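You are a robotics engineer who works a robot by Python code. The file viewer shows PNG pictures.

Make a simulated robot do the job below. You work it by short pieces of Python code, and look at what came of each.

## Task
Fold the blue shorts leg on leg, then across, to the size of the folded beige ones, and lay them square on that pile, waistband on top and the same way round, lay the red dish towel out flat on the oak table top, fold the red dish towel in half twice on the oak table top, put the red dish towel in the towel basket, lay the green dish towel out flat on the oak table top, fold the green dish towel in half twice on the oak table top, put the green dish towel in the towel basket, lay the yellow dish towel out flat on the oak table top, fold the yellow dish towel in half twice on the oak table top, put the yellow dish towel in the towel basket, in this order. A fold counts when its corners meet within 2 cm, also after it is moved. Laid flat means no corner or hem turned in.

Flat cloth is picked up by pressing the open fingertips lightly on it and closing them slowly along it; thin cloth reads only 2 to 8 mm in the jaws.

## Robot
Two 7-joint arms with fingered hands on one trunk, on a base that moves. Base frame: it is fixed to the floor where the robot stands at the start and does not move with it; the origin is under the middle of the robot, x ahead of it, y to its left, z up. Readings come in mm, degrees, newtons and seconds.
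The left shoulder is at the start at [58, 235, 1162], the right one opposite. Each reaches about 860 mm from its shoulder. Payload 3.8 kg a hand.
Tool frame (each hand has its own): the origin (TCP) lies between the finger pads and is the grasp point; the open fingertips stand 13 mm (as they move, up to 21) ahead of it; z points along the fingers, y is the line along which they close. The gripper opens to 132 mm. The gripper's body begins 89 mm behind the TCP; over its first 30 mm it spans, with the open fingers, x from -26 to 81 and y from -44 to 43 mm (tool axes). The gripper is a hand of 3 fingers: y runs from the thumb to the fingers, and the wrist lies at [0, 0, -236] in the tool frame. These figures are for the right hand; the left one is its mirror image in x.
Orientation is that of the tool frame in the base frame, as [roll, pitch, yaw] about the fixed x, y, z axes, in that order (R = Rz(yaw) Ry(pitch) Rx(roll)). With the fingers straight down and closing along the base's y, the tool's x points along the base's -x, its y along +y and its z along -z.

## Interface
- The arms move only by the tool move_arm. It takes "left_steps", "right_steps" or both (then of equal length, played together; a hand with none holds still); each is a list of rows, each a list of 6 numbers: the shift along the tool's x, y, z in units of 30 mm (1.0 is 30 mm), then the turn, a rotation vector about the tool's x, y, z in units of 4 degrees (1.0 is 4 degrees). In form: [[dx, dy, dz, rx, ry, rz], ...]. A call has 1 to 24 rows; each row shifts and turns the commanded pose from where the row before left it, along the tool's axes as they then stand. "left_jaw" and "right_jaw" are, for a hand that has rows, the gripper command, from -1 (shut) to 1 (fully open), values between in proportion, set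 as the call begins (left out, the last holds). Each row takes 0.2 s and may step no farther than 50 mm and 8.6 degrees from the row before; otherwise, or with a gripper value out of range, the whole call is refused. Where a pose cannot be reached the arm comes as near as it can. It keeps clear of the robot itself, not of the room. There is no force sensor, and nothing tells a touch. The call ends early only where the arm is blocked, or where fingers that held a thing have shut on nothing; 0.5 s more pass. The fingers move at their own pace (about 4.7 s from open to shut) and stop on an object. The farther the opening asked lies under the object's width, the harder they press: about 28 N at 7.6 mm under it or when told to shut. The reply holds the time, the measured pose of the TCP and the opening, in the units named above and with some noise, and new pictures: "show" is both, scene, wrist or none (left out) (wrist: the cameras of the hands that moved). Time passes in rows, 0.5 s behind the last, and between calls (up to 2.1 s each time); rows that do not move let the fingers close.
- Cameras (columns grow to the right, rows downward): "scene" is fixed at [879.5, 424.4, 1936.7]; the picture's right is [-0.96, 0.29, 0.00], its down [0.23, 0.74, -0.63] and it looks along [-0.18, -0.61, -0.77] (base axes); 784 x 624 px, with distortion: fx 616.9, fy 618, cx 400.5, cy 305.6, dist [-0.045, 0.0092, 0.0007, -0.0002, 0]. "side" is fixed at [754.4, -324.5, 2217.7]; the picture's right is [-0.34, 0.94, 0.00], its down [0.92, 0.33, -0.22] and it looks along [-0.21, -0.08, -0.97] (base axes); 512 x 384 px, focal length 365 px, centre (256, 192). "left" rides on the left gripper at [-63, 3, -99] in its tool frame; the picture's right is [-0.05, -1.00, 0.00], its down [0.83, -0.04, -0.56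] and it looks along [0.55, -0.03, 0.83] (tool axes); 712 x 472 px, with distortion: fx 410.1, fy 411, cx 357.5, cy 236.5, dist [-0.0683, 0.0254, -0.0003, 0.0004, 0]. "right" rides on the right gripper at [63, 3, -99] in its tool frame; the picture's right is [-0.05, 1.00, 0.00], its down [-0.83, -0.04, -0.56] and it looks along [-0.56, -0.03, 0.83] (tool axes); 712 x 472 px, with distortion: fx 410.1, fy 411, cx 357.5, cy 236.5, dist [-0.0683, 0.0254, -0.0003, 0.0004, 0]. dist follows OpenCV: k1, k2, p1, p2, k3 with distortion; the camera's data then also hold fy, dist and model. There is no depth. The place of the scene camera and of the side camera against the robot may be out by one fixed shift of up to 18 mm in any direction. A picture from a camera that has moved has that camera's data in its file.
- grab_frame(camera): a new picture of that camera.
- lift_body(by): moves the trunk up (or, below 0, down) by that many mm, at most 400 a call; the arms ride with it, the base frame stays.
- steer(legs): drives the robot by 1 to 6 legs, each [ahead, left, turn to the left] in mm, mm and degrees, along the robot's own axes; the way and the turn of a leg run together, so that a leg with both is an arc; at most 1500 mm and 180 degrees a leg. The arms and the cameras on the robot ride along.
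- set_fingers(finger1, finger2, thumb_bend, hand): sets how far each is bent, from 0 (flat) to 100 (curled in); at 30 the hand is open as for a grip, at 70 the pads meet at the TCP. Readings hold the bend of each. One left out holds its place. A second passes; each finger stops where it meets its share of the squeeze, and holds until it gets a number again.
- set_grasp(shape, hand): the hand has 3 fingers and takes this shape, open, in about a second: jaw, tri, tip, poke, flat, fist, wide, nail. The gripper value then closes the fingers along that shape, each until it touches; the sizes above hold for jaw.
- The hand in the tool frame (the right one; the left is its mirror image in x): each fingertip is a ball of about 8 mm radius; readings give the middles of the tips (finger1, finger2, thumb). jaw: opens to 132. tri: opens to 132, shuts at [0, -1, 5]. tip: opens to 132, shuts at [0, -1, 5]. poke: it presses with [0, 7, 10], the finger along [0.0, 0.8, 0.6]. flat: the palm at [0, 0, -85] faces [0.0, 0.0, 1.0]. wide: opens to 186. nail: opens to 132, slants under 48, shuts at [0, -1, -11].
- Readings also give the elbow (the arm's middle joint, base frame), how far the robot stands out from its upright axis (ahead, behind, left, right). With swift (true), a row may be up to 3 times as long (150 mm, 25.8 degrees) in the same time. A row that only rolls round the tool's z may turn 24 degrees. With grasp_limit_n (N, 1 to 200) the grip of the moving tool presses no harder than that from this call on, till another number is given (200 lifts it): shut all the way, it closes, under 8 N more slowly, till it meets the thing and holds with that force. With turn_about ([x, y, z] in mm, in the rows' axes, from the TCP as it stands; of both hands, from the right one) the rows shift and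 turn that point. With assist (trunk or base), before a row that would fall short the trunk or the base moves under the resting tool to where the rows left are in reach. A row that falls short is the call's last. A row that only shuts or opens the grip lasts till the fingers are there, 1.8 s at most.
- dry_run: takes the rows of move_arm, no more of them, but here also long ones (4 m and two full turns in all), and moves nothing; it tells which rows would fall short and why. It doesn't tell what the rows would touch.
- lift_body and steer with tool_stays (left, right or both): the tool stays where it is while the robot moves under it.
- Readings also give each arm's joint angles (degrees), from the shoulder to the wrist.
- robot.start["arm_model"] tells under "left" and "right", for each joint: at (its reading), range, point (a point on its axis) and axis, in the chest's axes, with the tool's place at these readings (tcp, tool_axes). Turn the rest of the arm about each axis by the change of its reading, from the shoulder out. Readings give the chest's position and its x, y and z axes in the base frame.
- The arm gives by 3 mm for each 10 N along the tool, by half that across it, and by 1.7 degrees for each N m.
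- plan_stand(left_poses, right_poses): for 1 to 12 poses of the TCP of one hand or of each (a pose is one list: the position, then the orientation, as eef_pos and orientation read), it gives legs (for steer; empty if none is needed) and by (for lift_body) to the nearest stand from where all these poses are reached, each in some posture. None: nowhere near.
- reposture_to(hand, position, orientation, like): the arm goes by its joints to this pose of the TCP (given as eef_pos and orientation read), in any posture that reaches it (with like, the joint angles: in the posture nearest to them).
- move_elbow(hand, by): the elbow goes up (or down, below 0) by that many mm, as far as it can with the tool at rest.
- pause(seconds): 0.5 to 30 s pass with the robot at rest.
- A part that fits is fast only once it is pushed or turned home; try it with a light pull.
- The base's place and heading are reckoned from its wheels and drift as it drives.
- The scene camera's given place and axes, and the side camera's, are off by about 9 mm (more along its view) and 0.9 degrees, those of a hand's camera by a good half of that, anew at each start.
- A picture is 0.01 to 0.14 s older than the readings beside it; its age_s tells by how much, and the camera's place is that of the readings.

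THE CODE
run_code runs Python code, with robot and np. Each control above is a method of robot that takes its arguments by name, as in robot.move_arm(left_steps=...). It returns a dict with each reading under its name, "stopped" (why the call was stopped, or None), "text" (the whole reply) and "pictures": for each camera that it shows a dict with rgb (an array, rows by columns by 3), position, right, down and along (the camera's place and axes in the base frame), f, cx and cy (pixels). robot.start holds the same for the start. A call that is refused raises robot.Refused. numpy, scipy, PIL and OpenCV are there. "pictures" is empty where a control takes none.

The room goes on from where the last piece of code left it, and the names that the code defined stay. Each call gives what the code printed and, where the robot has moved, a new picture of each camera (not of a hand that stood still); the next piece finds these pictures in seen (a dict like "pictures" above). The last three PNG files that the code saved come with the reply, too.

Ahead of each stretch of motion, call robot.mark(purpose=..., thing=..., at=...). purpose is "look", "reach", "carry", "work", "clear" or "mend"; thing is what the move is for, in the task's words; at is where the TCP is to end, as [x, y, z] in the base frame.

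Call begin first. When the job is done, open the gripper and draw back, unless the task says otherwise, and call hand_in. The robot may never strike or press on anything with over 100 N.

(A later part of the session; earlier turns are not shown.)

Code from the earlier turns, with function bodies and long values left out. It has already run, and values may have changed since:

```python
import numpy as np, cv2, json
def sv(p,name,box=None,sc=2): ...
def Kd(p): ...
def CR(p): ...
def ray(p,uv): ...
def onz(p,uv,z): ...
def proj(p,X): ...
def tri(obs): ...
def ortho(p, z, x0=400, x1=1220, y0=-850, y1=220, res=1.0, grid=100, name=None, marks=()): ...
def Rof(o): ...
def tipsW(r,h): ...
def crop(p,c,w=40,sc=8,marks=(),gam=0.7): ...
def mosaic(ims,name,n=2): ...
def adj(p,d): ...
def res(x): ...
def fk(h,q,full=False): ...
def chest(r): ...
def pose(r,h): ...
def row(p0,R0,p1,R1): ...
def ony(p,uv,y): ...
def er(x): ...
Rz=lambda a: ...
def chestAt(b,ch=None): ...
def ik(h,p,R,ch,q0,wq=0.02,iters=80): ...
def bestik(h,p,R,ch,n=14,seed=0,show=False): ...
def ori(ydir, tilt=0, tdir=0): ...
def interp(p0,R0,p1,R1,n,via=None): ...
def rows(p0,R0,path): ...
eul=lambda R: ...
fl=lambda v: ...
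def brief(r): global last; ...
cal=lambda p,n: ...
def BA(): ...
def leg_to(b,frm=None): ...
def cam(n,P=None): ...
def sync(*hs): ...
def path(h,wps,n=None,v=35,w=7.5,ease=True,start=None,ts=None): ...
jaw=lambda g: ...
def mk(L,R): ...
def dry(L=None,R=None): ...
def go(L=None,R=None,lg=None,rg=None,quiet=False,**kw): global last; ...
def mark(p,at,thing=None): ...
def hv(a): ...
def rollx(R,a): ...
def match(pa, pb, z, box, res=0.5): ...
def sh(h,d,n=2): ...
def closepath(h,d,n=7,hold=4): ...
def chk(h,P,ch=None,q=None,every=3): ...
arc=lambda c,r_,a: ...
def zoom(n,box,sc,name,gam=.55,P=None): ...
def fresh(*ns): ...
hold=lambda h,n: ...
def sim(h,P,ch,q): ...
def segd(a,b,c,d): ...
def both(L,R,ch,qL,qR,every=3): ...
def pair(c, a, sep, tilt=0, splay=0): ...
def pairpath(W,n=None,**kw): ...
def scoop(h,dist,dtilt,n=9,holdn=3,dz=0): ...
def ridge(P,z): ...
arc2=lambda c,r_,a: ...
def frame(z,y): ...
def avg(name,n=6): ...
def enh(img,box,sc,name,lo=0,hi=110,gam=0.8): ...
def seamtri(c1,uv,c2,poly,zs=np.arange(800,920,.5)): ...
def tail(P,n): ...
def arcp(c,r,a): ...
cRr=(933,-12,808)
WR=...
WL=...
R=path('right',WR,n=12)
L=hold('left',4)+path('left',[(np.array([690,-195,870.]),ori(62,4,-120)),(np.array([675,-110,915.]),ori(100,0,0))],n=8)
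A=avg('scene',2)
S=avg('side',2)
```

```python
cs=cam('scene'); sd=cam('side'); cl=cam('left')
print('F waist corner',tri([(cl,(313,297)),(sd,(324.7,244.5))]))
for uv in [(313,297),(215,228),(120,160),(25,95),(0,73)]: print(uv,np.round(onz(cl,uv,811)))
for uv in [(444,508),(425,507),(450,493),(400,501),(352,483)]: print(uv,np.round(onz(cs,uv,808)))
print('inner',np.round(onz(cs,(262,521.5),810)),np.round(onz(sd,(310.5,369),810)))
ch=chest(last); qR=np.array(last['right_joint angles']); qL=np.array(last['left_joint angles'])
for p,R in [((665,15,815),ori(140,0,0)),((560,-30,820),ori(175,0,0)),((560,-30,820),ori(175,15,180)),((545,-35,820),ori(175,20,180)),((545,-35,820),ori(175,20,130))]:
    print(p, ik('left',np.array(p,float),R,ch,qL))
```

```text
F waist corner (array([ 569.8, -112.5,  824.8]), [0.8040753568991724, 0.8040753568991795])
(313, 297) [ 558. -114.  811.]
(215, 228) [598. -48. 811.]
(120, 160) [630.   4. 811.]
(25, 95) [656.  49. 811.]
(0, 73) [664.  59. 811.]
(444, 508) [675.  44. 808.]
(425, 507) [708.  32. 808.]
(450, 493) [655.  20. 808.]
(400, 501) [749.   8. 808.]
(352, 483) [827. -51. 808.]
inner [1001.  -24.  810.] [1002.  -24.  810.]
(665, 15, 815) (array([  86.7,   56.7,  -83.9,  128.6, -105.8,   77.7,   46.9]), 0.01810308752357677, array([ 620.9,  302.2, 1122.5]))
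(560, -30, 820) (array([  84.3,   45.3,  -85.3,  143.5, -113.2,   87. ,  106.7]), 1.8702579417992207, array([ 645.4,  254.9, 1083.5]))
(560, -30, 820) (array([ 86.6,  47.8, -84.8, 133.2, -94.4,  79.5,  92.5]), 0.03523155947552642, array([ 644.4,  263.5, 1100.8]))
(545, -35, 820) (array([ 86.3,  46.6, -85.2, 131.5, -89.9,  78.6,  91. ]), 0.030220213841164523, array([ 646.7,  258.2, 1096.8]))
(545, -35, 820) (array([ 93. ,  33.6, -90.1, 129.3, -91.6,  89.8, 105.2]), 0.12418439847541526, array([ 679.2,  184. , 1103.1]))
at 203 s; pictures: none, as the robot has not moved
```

```python
mark('reach',[680,12,816])
L=path('left',[(np.array([680,12,868.]),ori(148,0,0))],n=9)
R=path('right',[(np.array([936,-252,860.]),ori(90,16,70)),(np.array([937,-268,823.]),ori(90,16,80))],n=9)
print(dry(L,R))
r=go(L,R,lg=62)
A=avg('scene',2); enh(A,(220,340,520,560),5,'a.png',10,120)
C=avg('left',2); enh(C,(0,0,712,472),2,'b.png',10,120)
```

```text
every row is in reach
True
t 205.3 stopped None base [336.6, -140.0, 5.6] chest [351.0, -141.3, 1149.3] trunk [-444.0, 37.0]
  left [680.7, 10.4, 867.6] [-179.9, 0.0, -122.0] gap 61.2 q [ 92.  58. -79. 128. -97.  81.  53.] el [ 626.  300. 1153.]
  right [938.3, -268.7, 823.8] [164.0, 3.1, 179.7] gap 0.0 q [ 93.  57. -89.  78. 105. -57. -49.] el [ 709. -515. 1149.]
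  err left [ 0.7 -1.6 -0.4] [-0.1 -0.1  0. ] gap 61.2 tipz [862.1 861.9 863.6]
  err right [ 1.3 -0.7  0.8] [ 0.2 -0.4  0.1] gap 0.0 tipz [819.9 821.1 817.1]
at 206 s; pictures: scene, right, left, side, a.png, b.png
```

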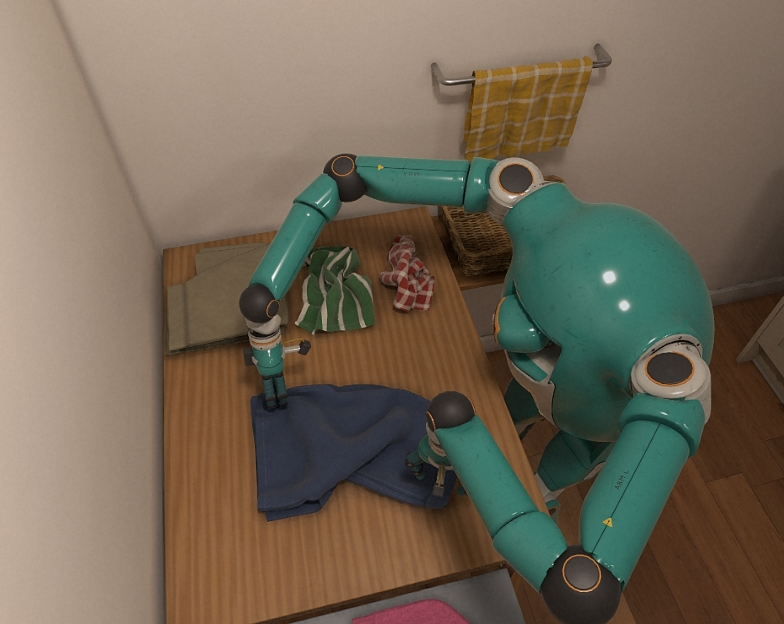

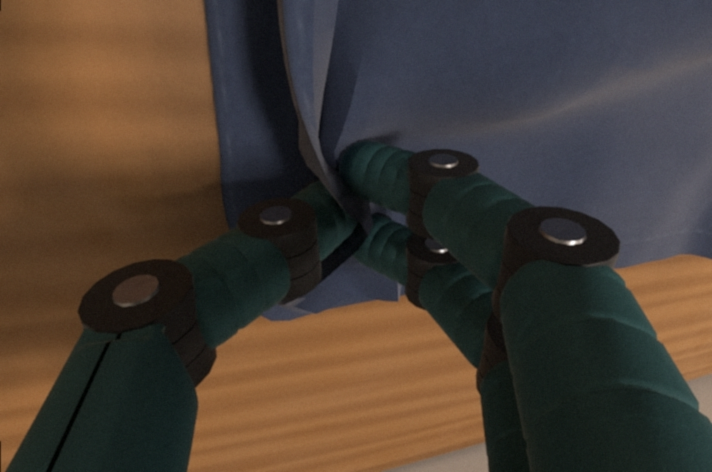

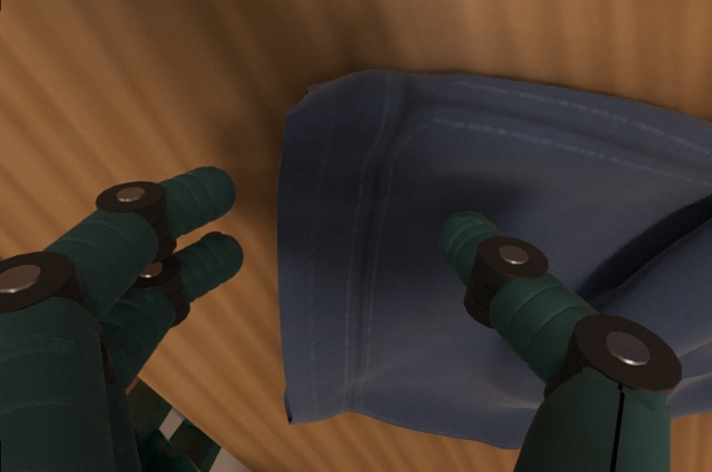

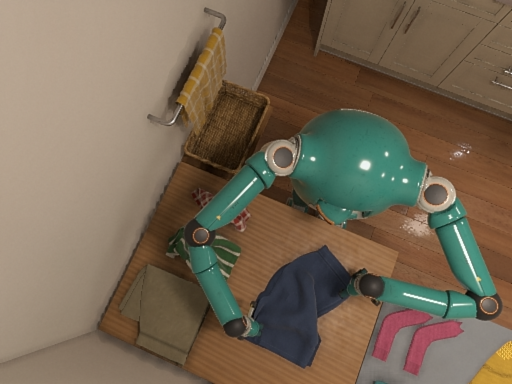

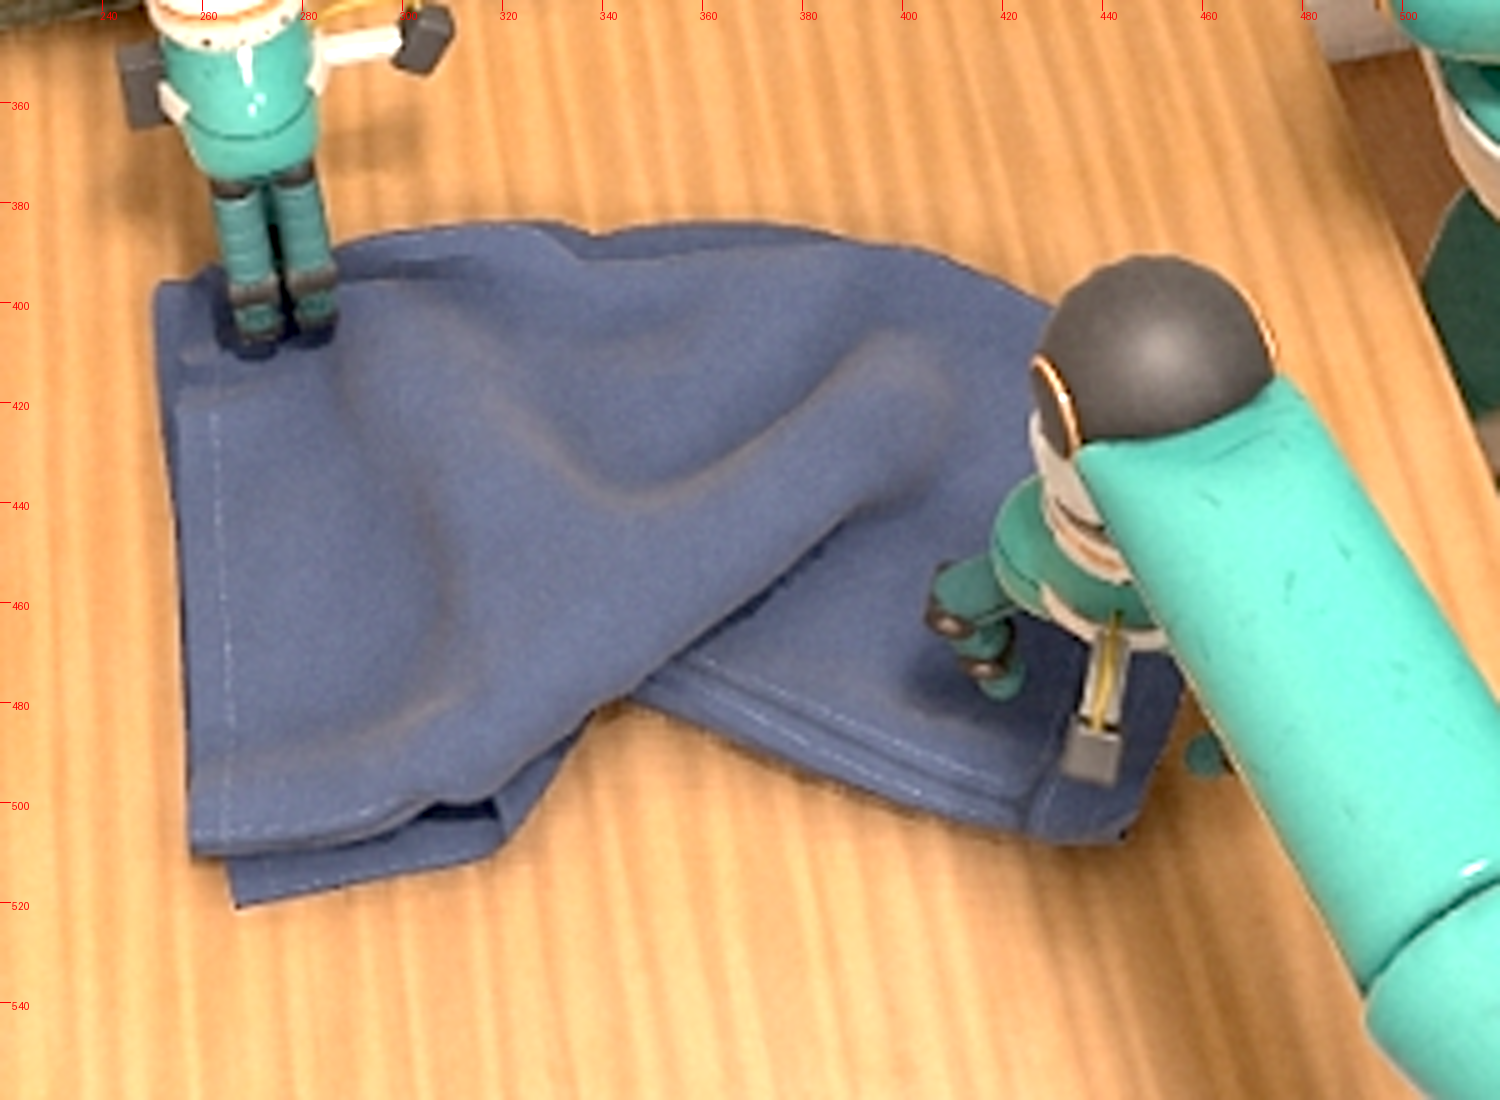

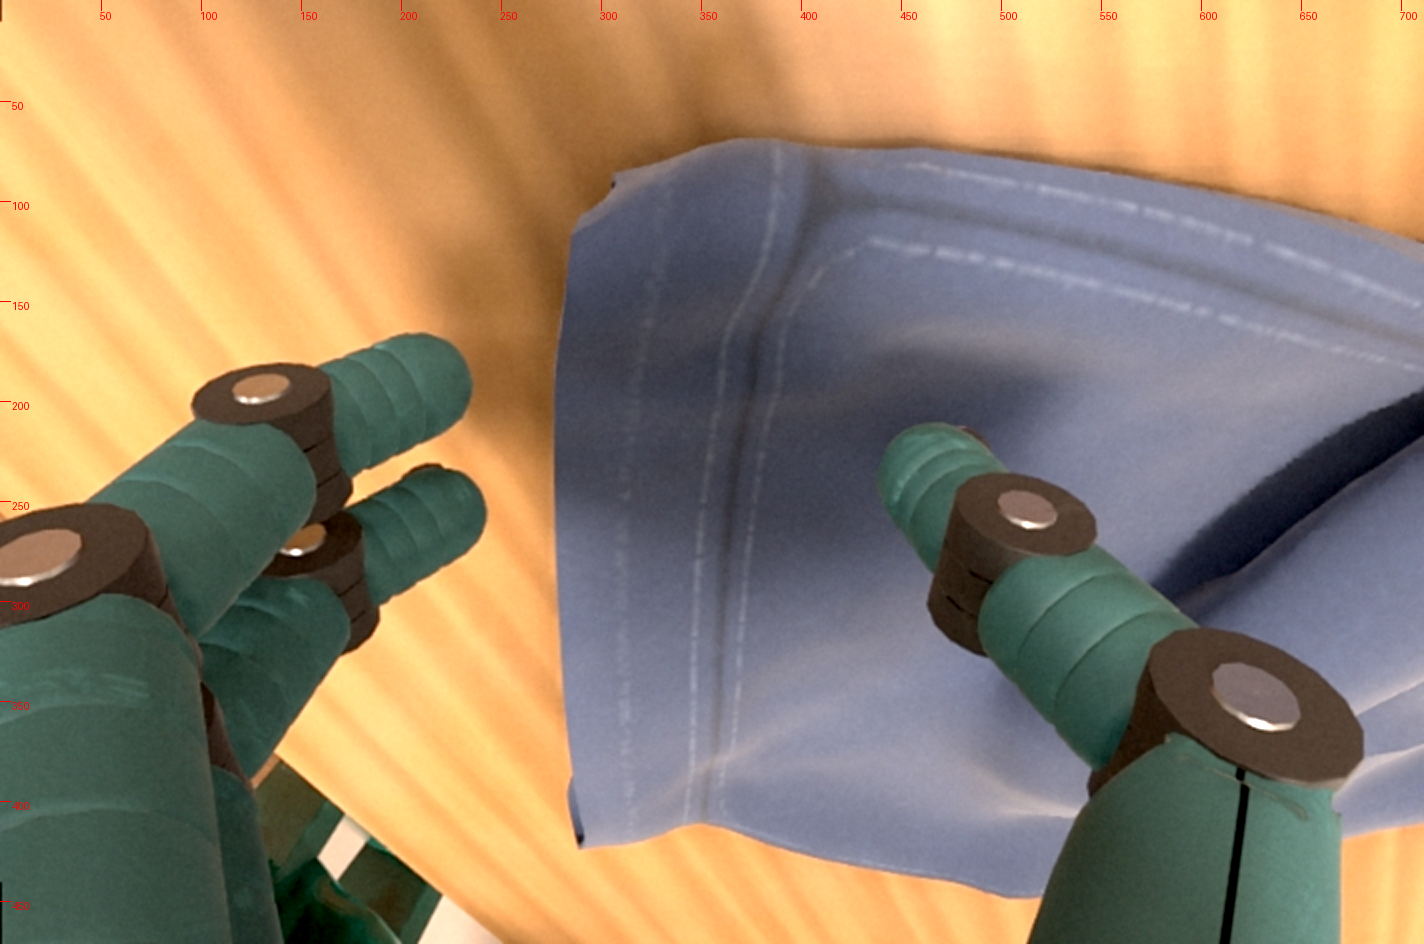

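```python
cs=cam('scene'); sd=cam('side'); cl=cam('left')
print(tri([(cl,(305,90)),(cs,(444,507))]), tri([(cl,(412,100)),(cs,(425,501))]), tri([(cl,(435,120)),(cs,(420,497))]))
for z in (808,820):
  print([tuple(np.round(onz(cl,uv,z))[:2]) for uv in [(306,86),(285,117),(277,200),(280,330),(289,423),(370,69),(460,73),(600,95)]])
print(tipsW(last,'left'))
```

```text
(array([677. ,  40.8, 800.7]), [3.764399132166558, 3.764399132166402]) (array([716. ,  41.9, 872.3]), [2.9658115559487044, 2.965811555948612]) (array([720. ,  31.1, 865. ]), [1.5293163320741423, 1.529316332074106])
[(np.float64(684.0), np.float64(44.0)), (np.float64(670.0), np.float64(38.0)), (np.float64(646.0), np.float64(9.0)), (np.float64(600.0), np.float64(-59.0)), (np.float64(553.0), np.float64(-136.0)), (np.float64(708.0), np.float64(38.0)), (np.float64(736.0), np.float64(20.0)), (np.float64(782.0), np.float64(-13.0))]
[(np.float64(686.0), np.float64(46.0)), (np.float64(674.0), np.float64(40.0)), (np.float64(651.0), np.float64(13.0)), (np.float64(609.0), np.float64(-49.0)), (np.float64(565.0), np.float64(-120.0)), (np.float64(708.0), np.float64(40.0)), (np.float64(735.0), np.float64(24.0)), (np.float64(777.0), np.float64(-7.0))]
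[[654.3  40.7 862.1]
 [641.4  21.5 861.9]
 [715.1 -11.1 863.6]]
at 206 s; pictures: none, as the robot has not moved
```

```python
ZT={'left':810.5,'right':806.2}
from scipy.spatial.transform import Rotation as Rot
def pinchpose(h,inner,ydir,gap,dzi,outer='fingers',pre=1.5,side=0,zt=None):
    # inner: xy of the inner digit's ball; dzi: how much higher it stands than the outer digit on the table
    zt=ZT[h] if zt is None else zt
    s=gap+16.5; a=np.degrees(np.arcsin(np.clip(dzi/s,-.6,.6)))
    sg=1 if outer=='fingers' else -1
    R0=ori(ydir,0,0)
    R=Rot.from_rotvec(np.radians(sg*a)*R0[:,0]).as_matrix()@R0
    if (R[2,1]*sg)>0 and a>0 or (R[2,1]*sg)<0 and a<0: R=Rot.from_rotvec(-np.radians(sg*a)*R0[:,0]).as_matrix()@R0
    if side: R=Rot.from_rotvec(np.radians(side)*R[:,1]).as_matrix()@R
    b=np.array([inner[0],inner[1],zt-pre+dzi+(12*abs(np.sin(np.radians(side))) if True else 0)])
    return (b-R@np.array([0,-sg*s/2,4.5]),R)
def pinchpath(h,inner,ydir,gap0,gap1,dzi,outer='fingers',holdn=3,dzi1=None,**k):
    n=max(2,int(round((gap0-gap1)/5.6)))
    dzi1=dzi if dzi1 is None else dzi1
    P=[pinchpose(h,inner,ydir,gap0+(gap1-gap0)*(i+1)/n,dzi+(dzi1-dzi)*(i+1)/n,outer,**k) for i in range(n)]
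    return tail(P,holdn)
inn=np.array([679,16.6])-39*hv(144)[:2]
p0=pinchpose('left',inn,144,62,7); print(p0[0],eul(p0[1]))
r=go(path('left',[p0],n=5),None)
C=avg('left',2); enh(C,(0,0,712,472),2,'b.png',10,120)
```

```text
[678.6  16.9 817. ] [-174.88402680729658, 0.0, -126.0]
t 206.8 stopped None base [336.7, -140.0, 5.6] chest [351.1, -141.5, 1149.1] trunk [-444.0, 37.0]
  left [679.0, 15.1, 818.4] [-175.1, 0.1, -126.2] gap 61.2 q [  87.   59.  -84.  130. -109.   74.   51.] el [ 613.  313. 1126.]
  right [938.0, -269.0, 823.6] [164.0, 3.1, 179.7] gap 0.0 q [ 93.  57. -89.  78. 105. -57. -49.] el [ 710. -515. 1149.]
  err left [ 0.4 -1.8  1.4] [ 0.2  0.1 -0.2] gap 61.2 tipz [809.8 809.8 817.8]
at 207 s; pictures: scene, left, side, b.png
```

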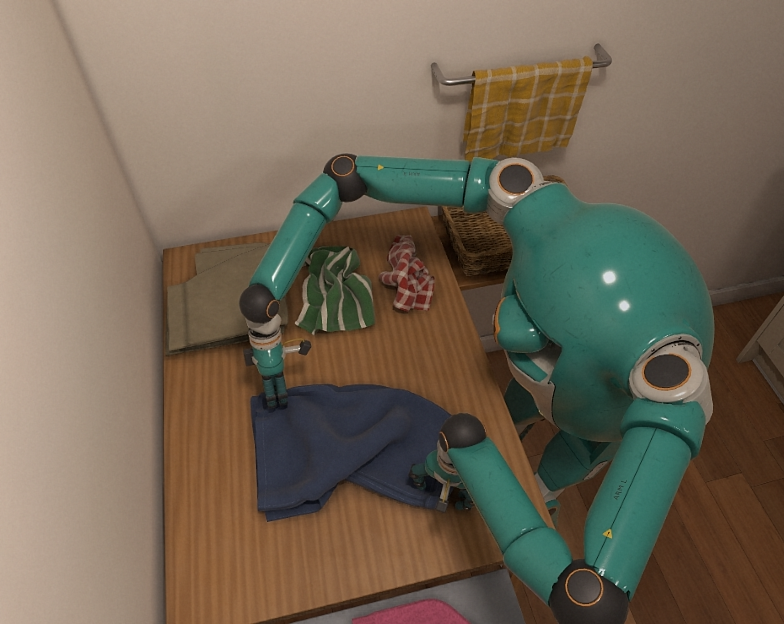

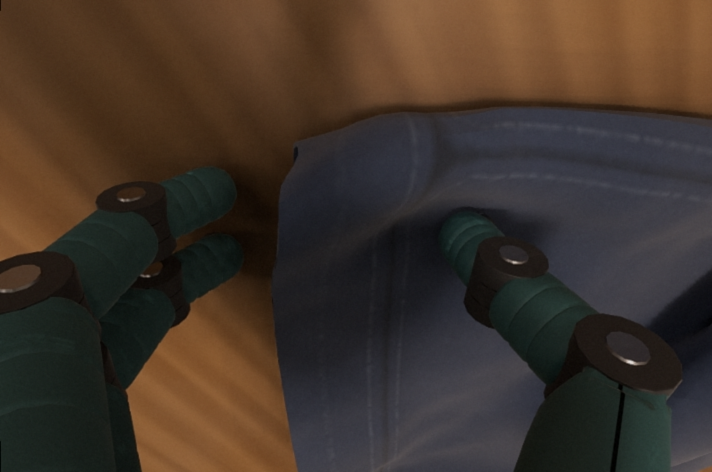

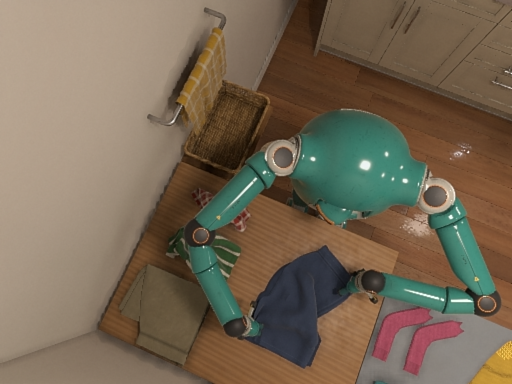

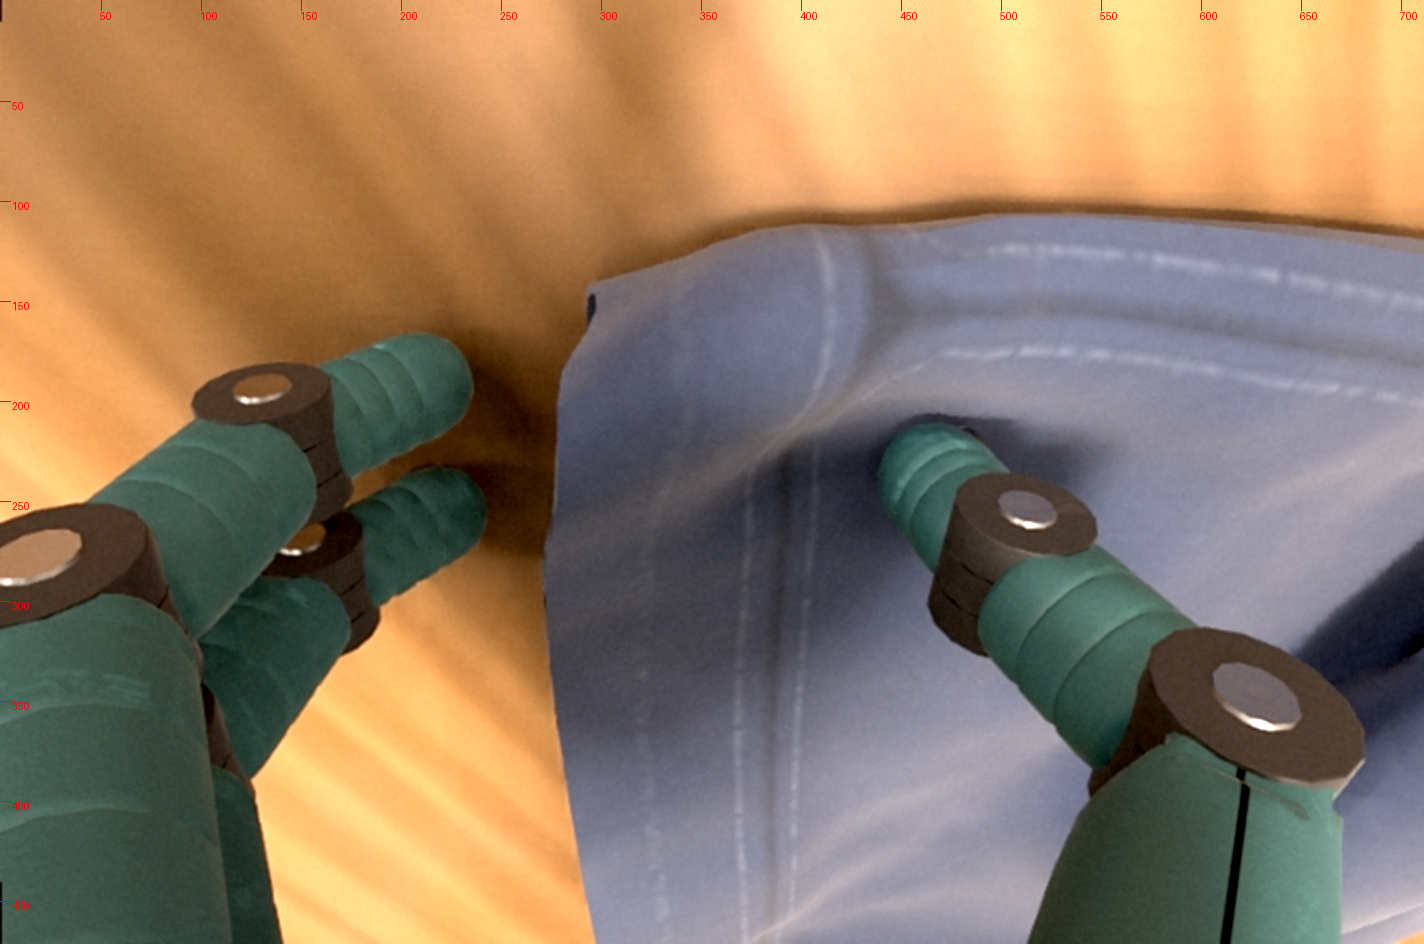

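```python
r=go(pinchpath('left',inn,144,62,8,7,dzi1=5),None,lg=0)
print(last['left_fingertips'])
C=avg('left',2); enh(C,(0,0,712,472),2,'b.png',10,120)
A=avg('scene',2); enh(A,(360,400,500,540),8,'a.png',10,120)
```

```text
t 209.9 stopped None base [336.6, -140.0, 5.6] chest [350.7, -141.4, 1149.0] trunk [-444.0, 37.0]
  left [699.4, -0.4, 819.0] [-168.3, 0.1, -126.1] gap 0.0 q [  85.   59.  -82.  130. -116.   71.   52.] el [ 611.  314. 1119.]
  right [938.1, -268.8, 823.3] [164.1, 3.1, 179.7] gap 0.0 q [ 93.  57. -89.  78. 105. -57. -49.] el [ 710. -515. 1148.]
  err left [-0.7 -1.7  3.1] [ 0.1  0.  -0.1] gap 0.0 tipz [811.3 810.1 816.5]
[[-12.0, 11.7, 5.5], [11.8, 12.3, 6.5], [0.7, -10.4, 4.7]]
at 210 s; pictures: scene, left, side, b.png, a.png
```

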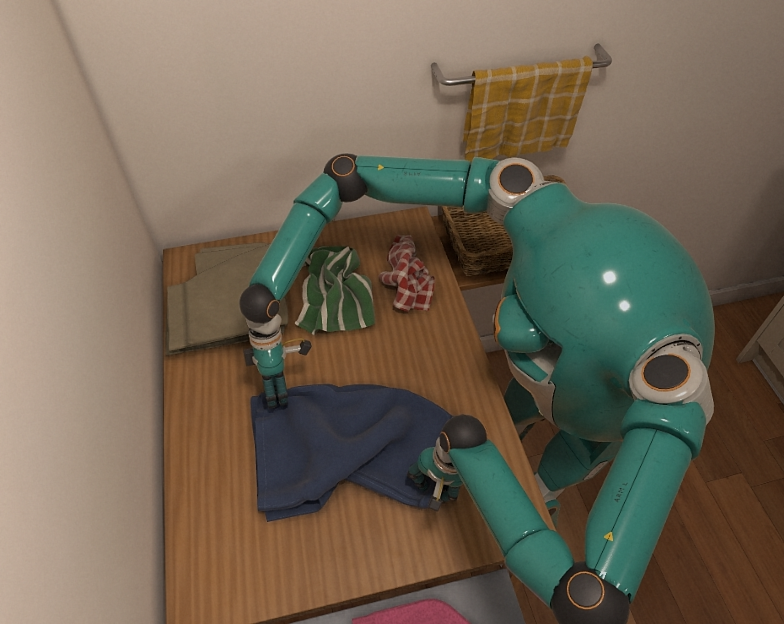

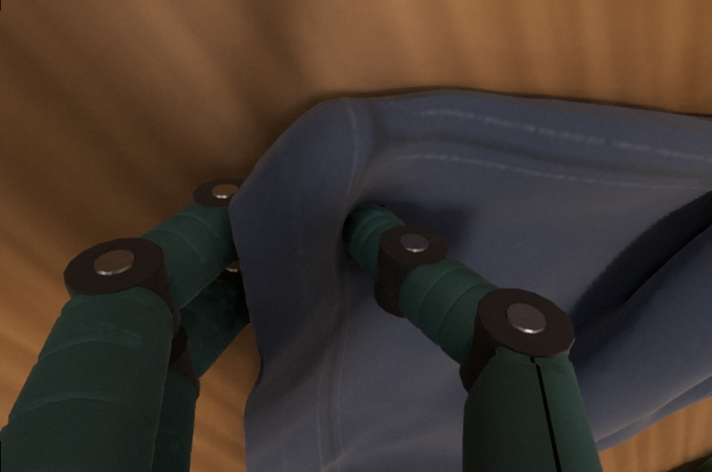

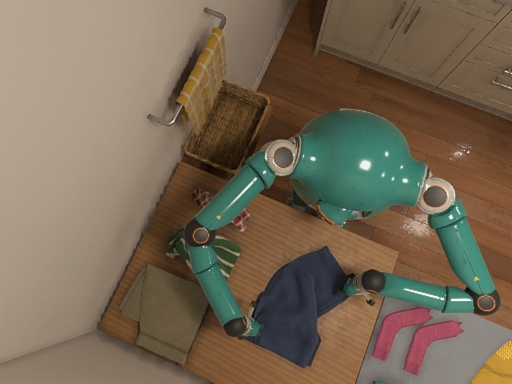

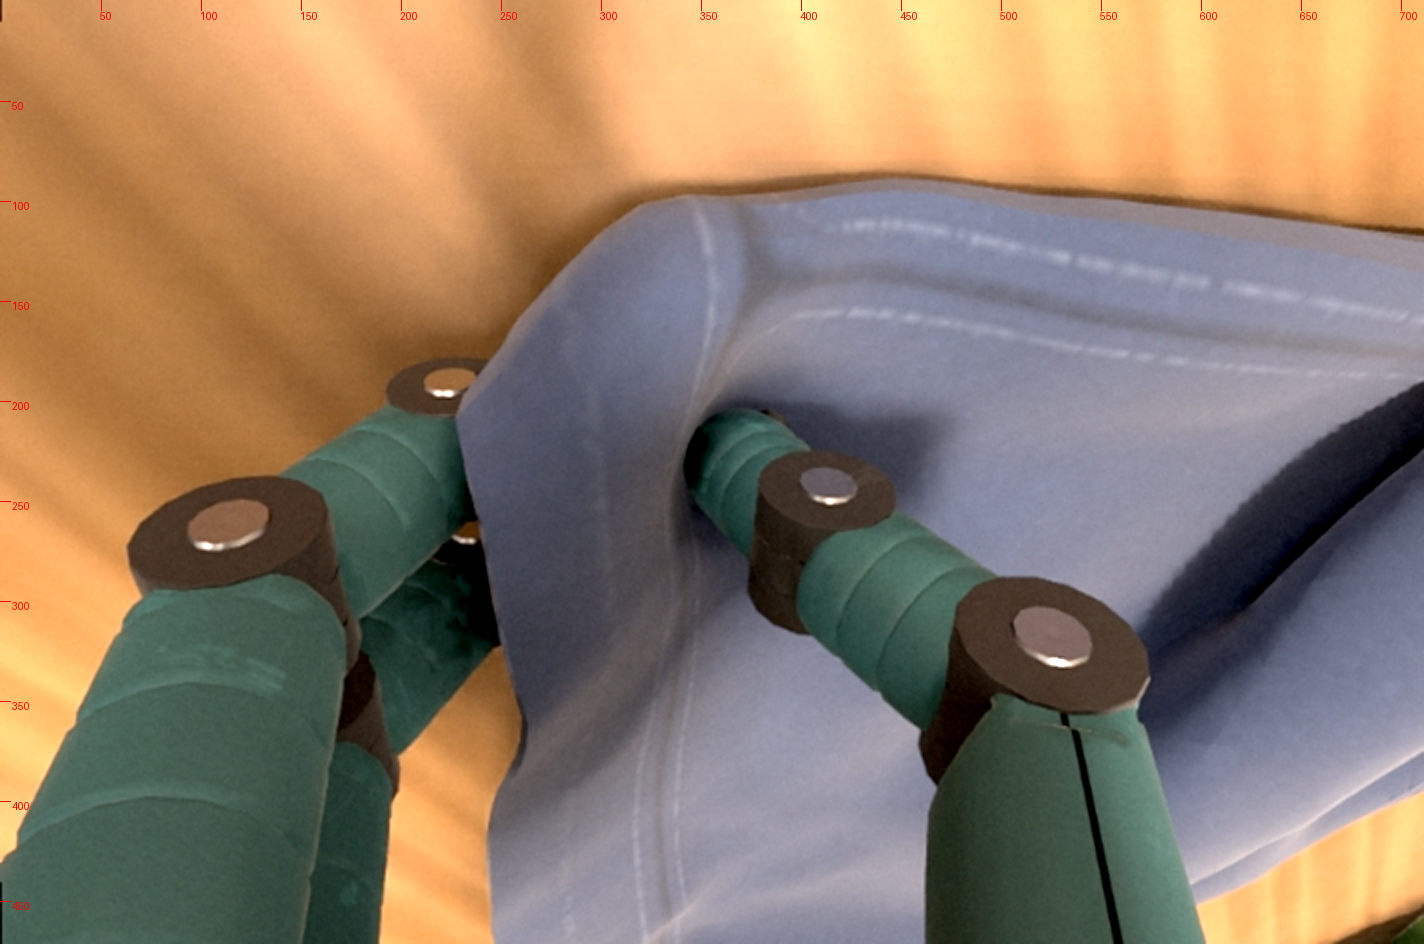

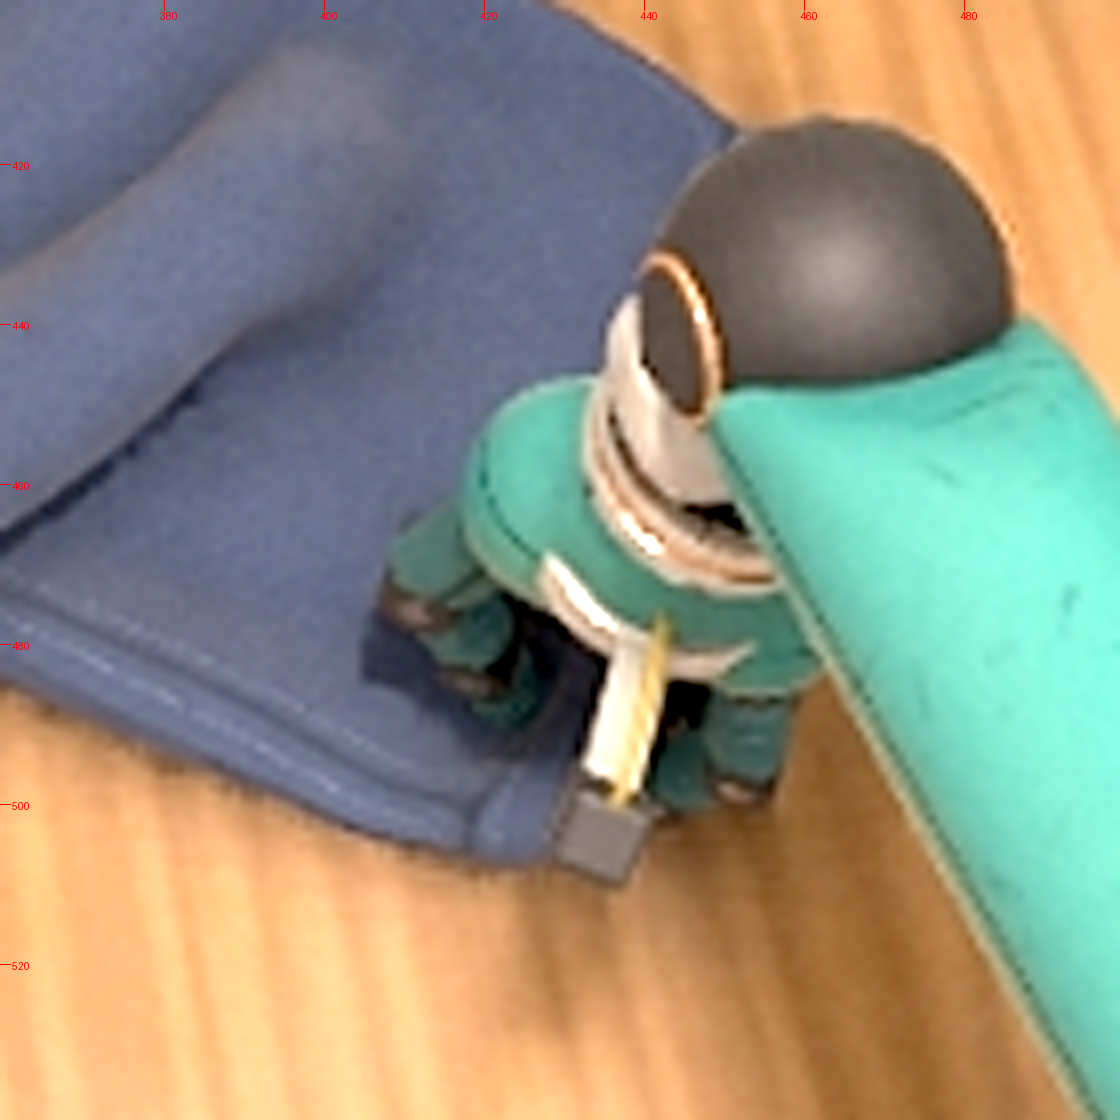

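```python
mark('work',[575,-45,835])
L=path('left',[(np.array([685,5,836.]),ori(148,6,-36)),(np.array([630,-5,840.]),ori(162,4,170)),(np.array([578,-40,835.]),ori(177,14,180))],n=12)
print(dry(L,None))
r=go(L,None); print(last['left_fingertips'])
A=avg('scene',2); enh(A,(220,340,540,560),4.5,'a.png',10,120)
S=avg('side',2); enh(S,(220,210,400,384),6,'b.png',10,160)
```

```text
every row is in reach
True
t 212.8 stopped None base [336.7, -140.0, 5.6] chest [351.1, -141.5, 1149.6] trunk [-444.0, 37.0]
  left [578.3, -41.6, 835.1] [165.8, -0.4, -93.1] gap 0.8 q [ 87.  46. -80. 130. -92.  83.  94.] el [ 650.  253. 1099.]
  right [938.4, -268.9, 823.4] [164.1, 3.1, 179.7] gap 0.0 q [ 93.  57. -89.  78. 105. -57. -49.] el [ 709. -515. 1149.]
  err left [ 0.3 -1.6  0.1] [ 0.3  0.2 -0.2] gap 0.8 tipz [832.7 833.2 829.1]
[[-11.5, 8.3, 4.5], [11.2, 9.4, 4.4], [-0.3, -7.6, 4.3]]
at 214 s; pictures: scene, left, side, a.png, b.png
```

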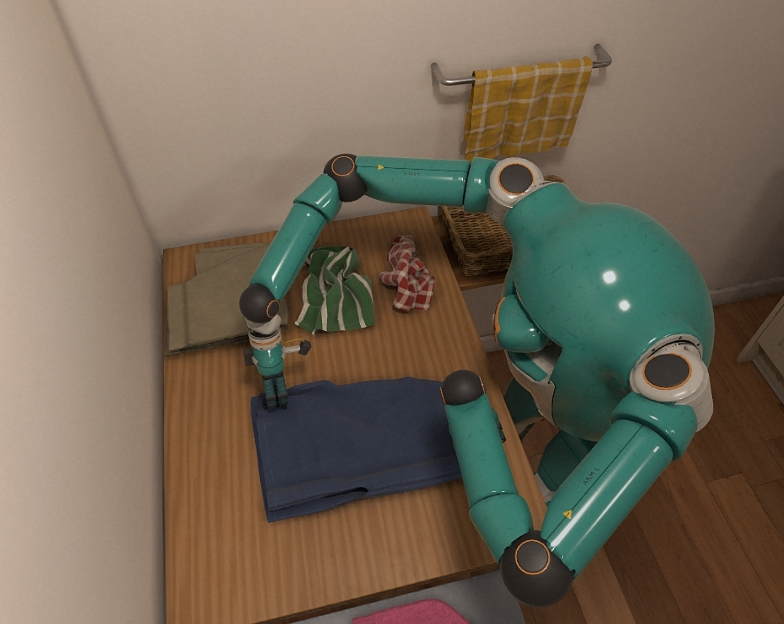

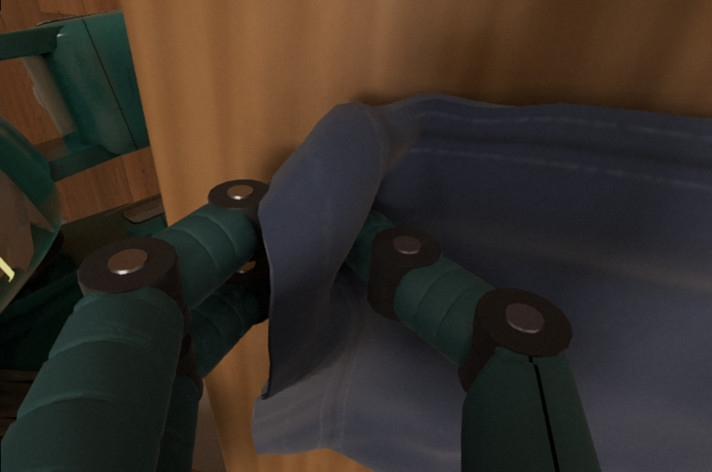

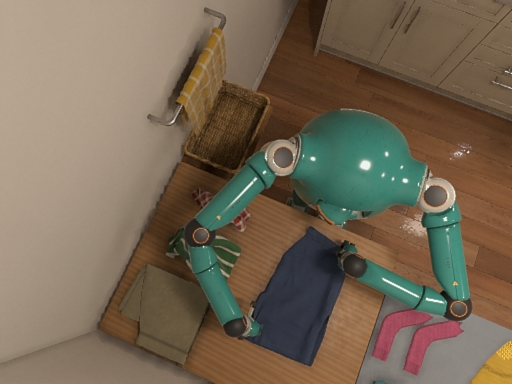

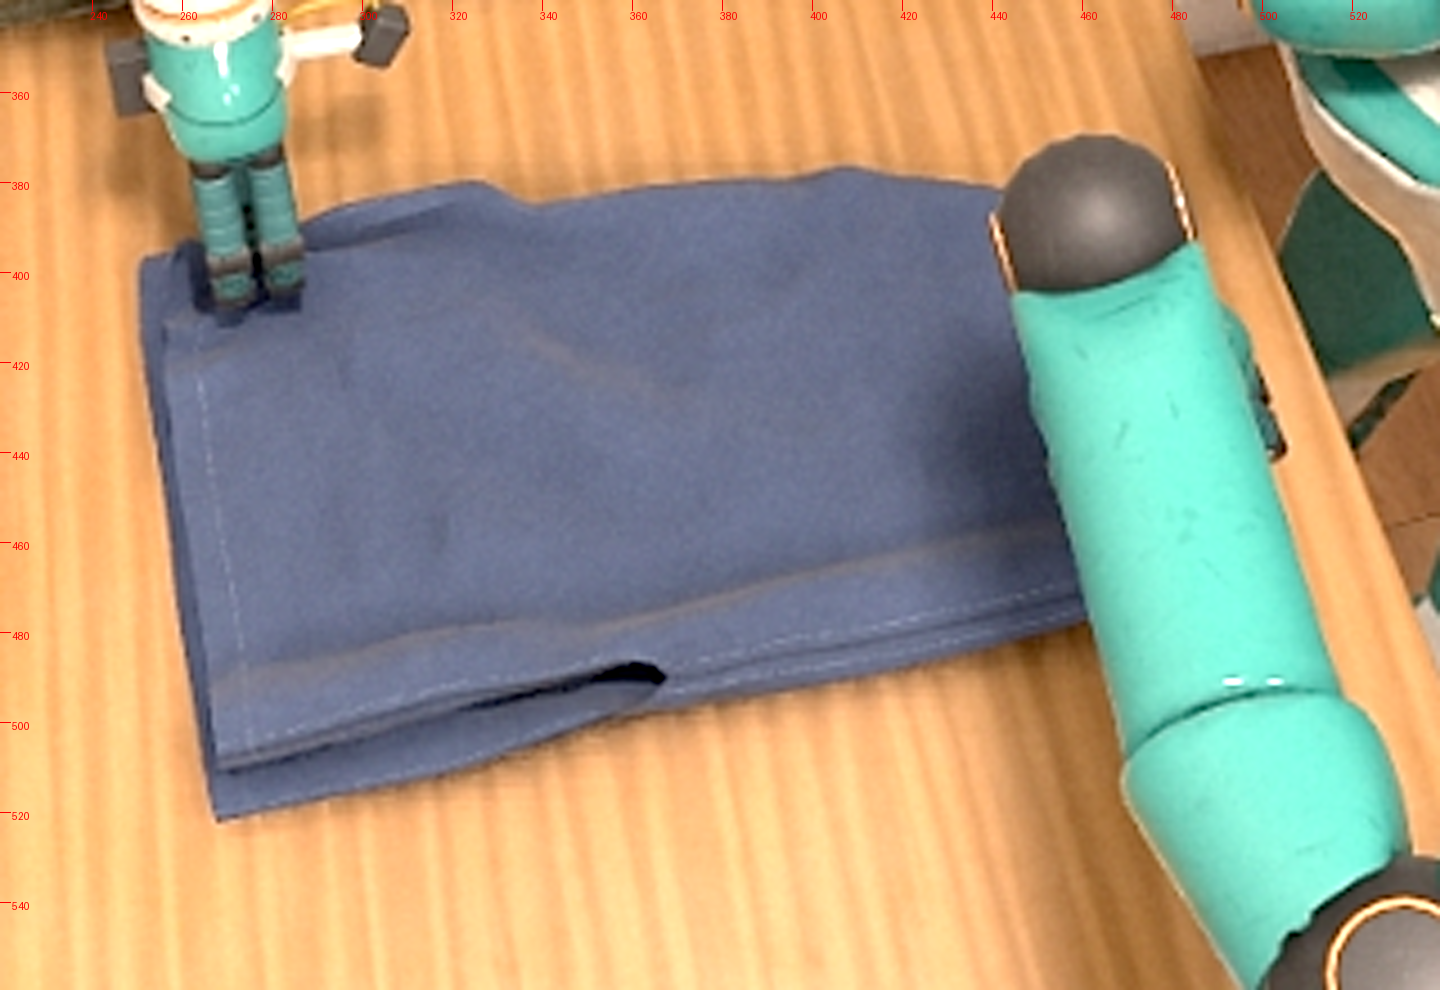

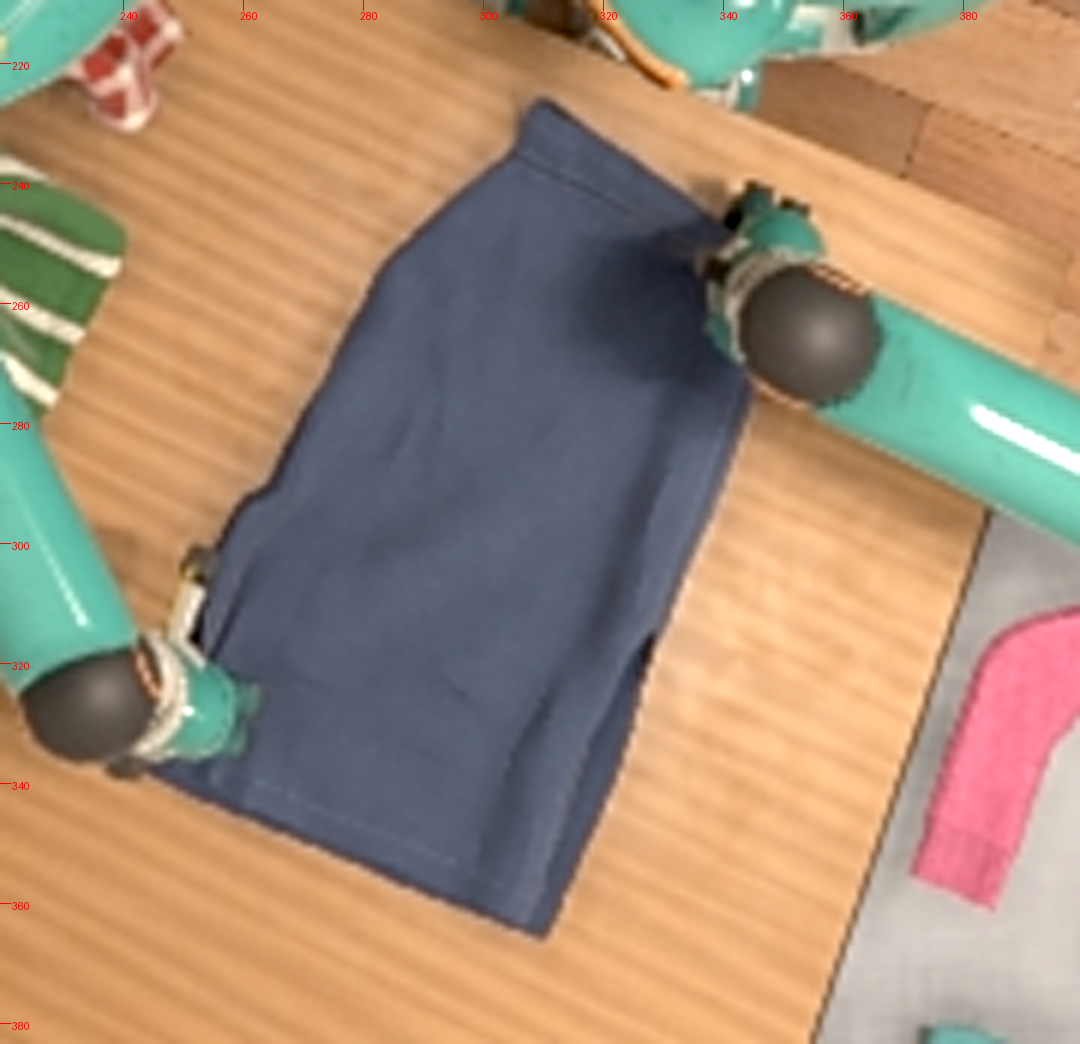

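```python
B=avg('right',3); enh(B,(0,0,712,472),2,'a.png',10,120)
cs=cam('scene'); sd=cam('side')
ortho(sd,808,450,1060,-380,80,0.5,50,'b.png')
ortho(cs,808,450,1060,-380,80,0.5,50,'c.png')
```

```text
at 214 s; pictures: a.png, b.png, c.png
```

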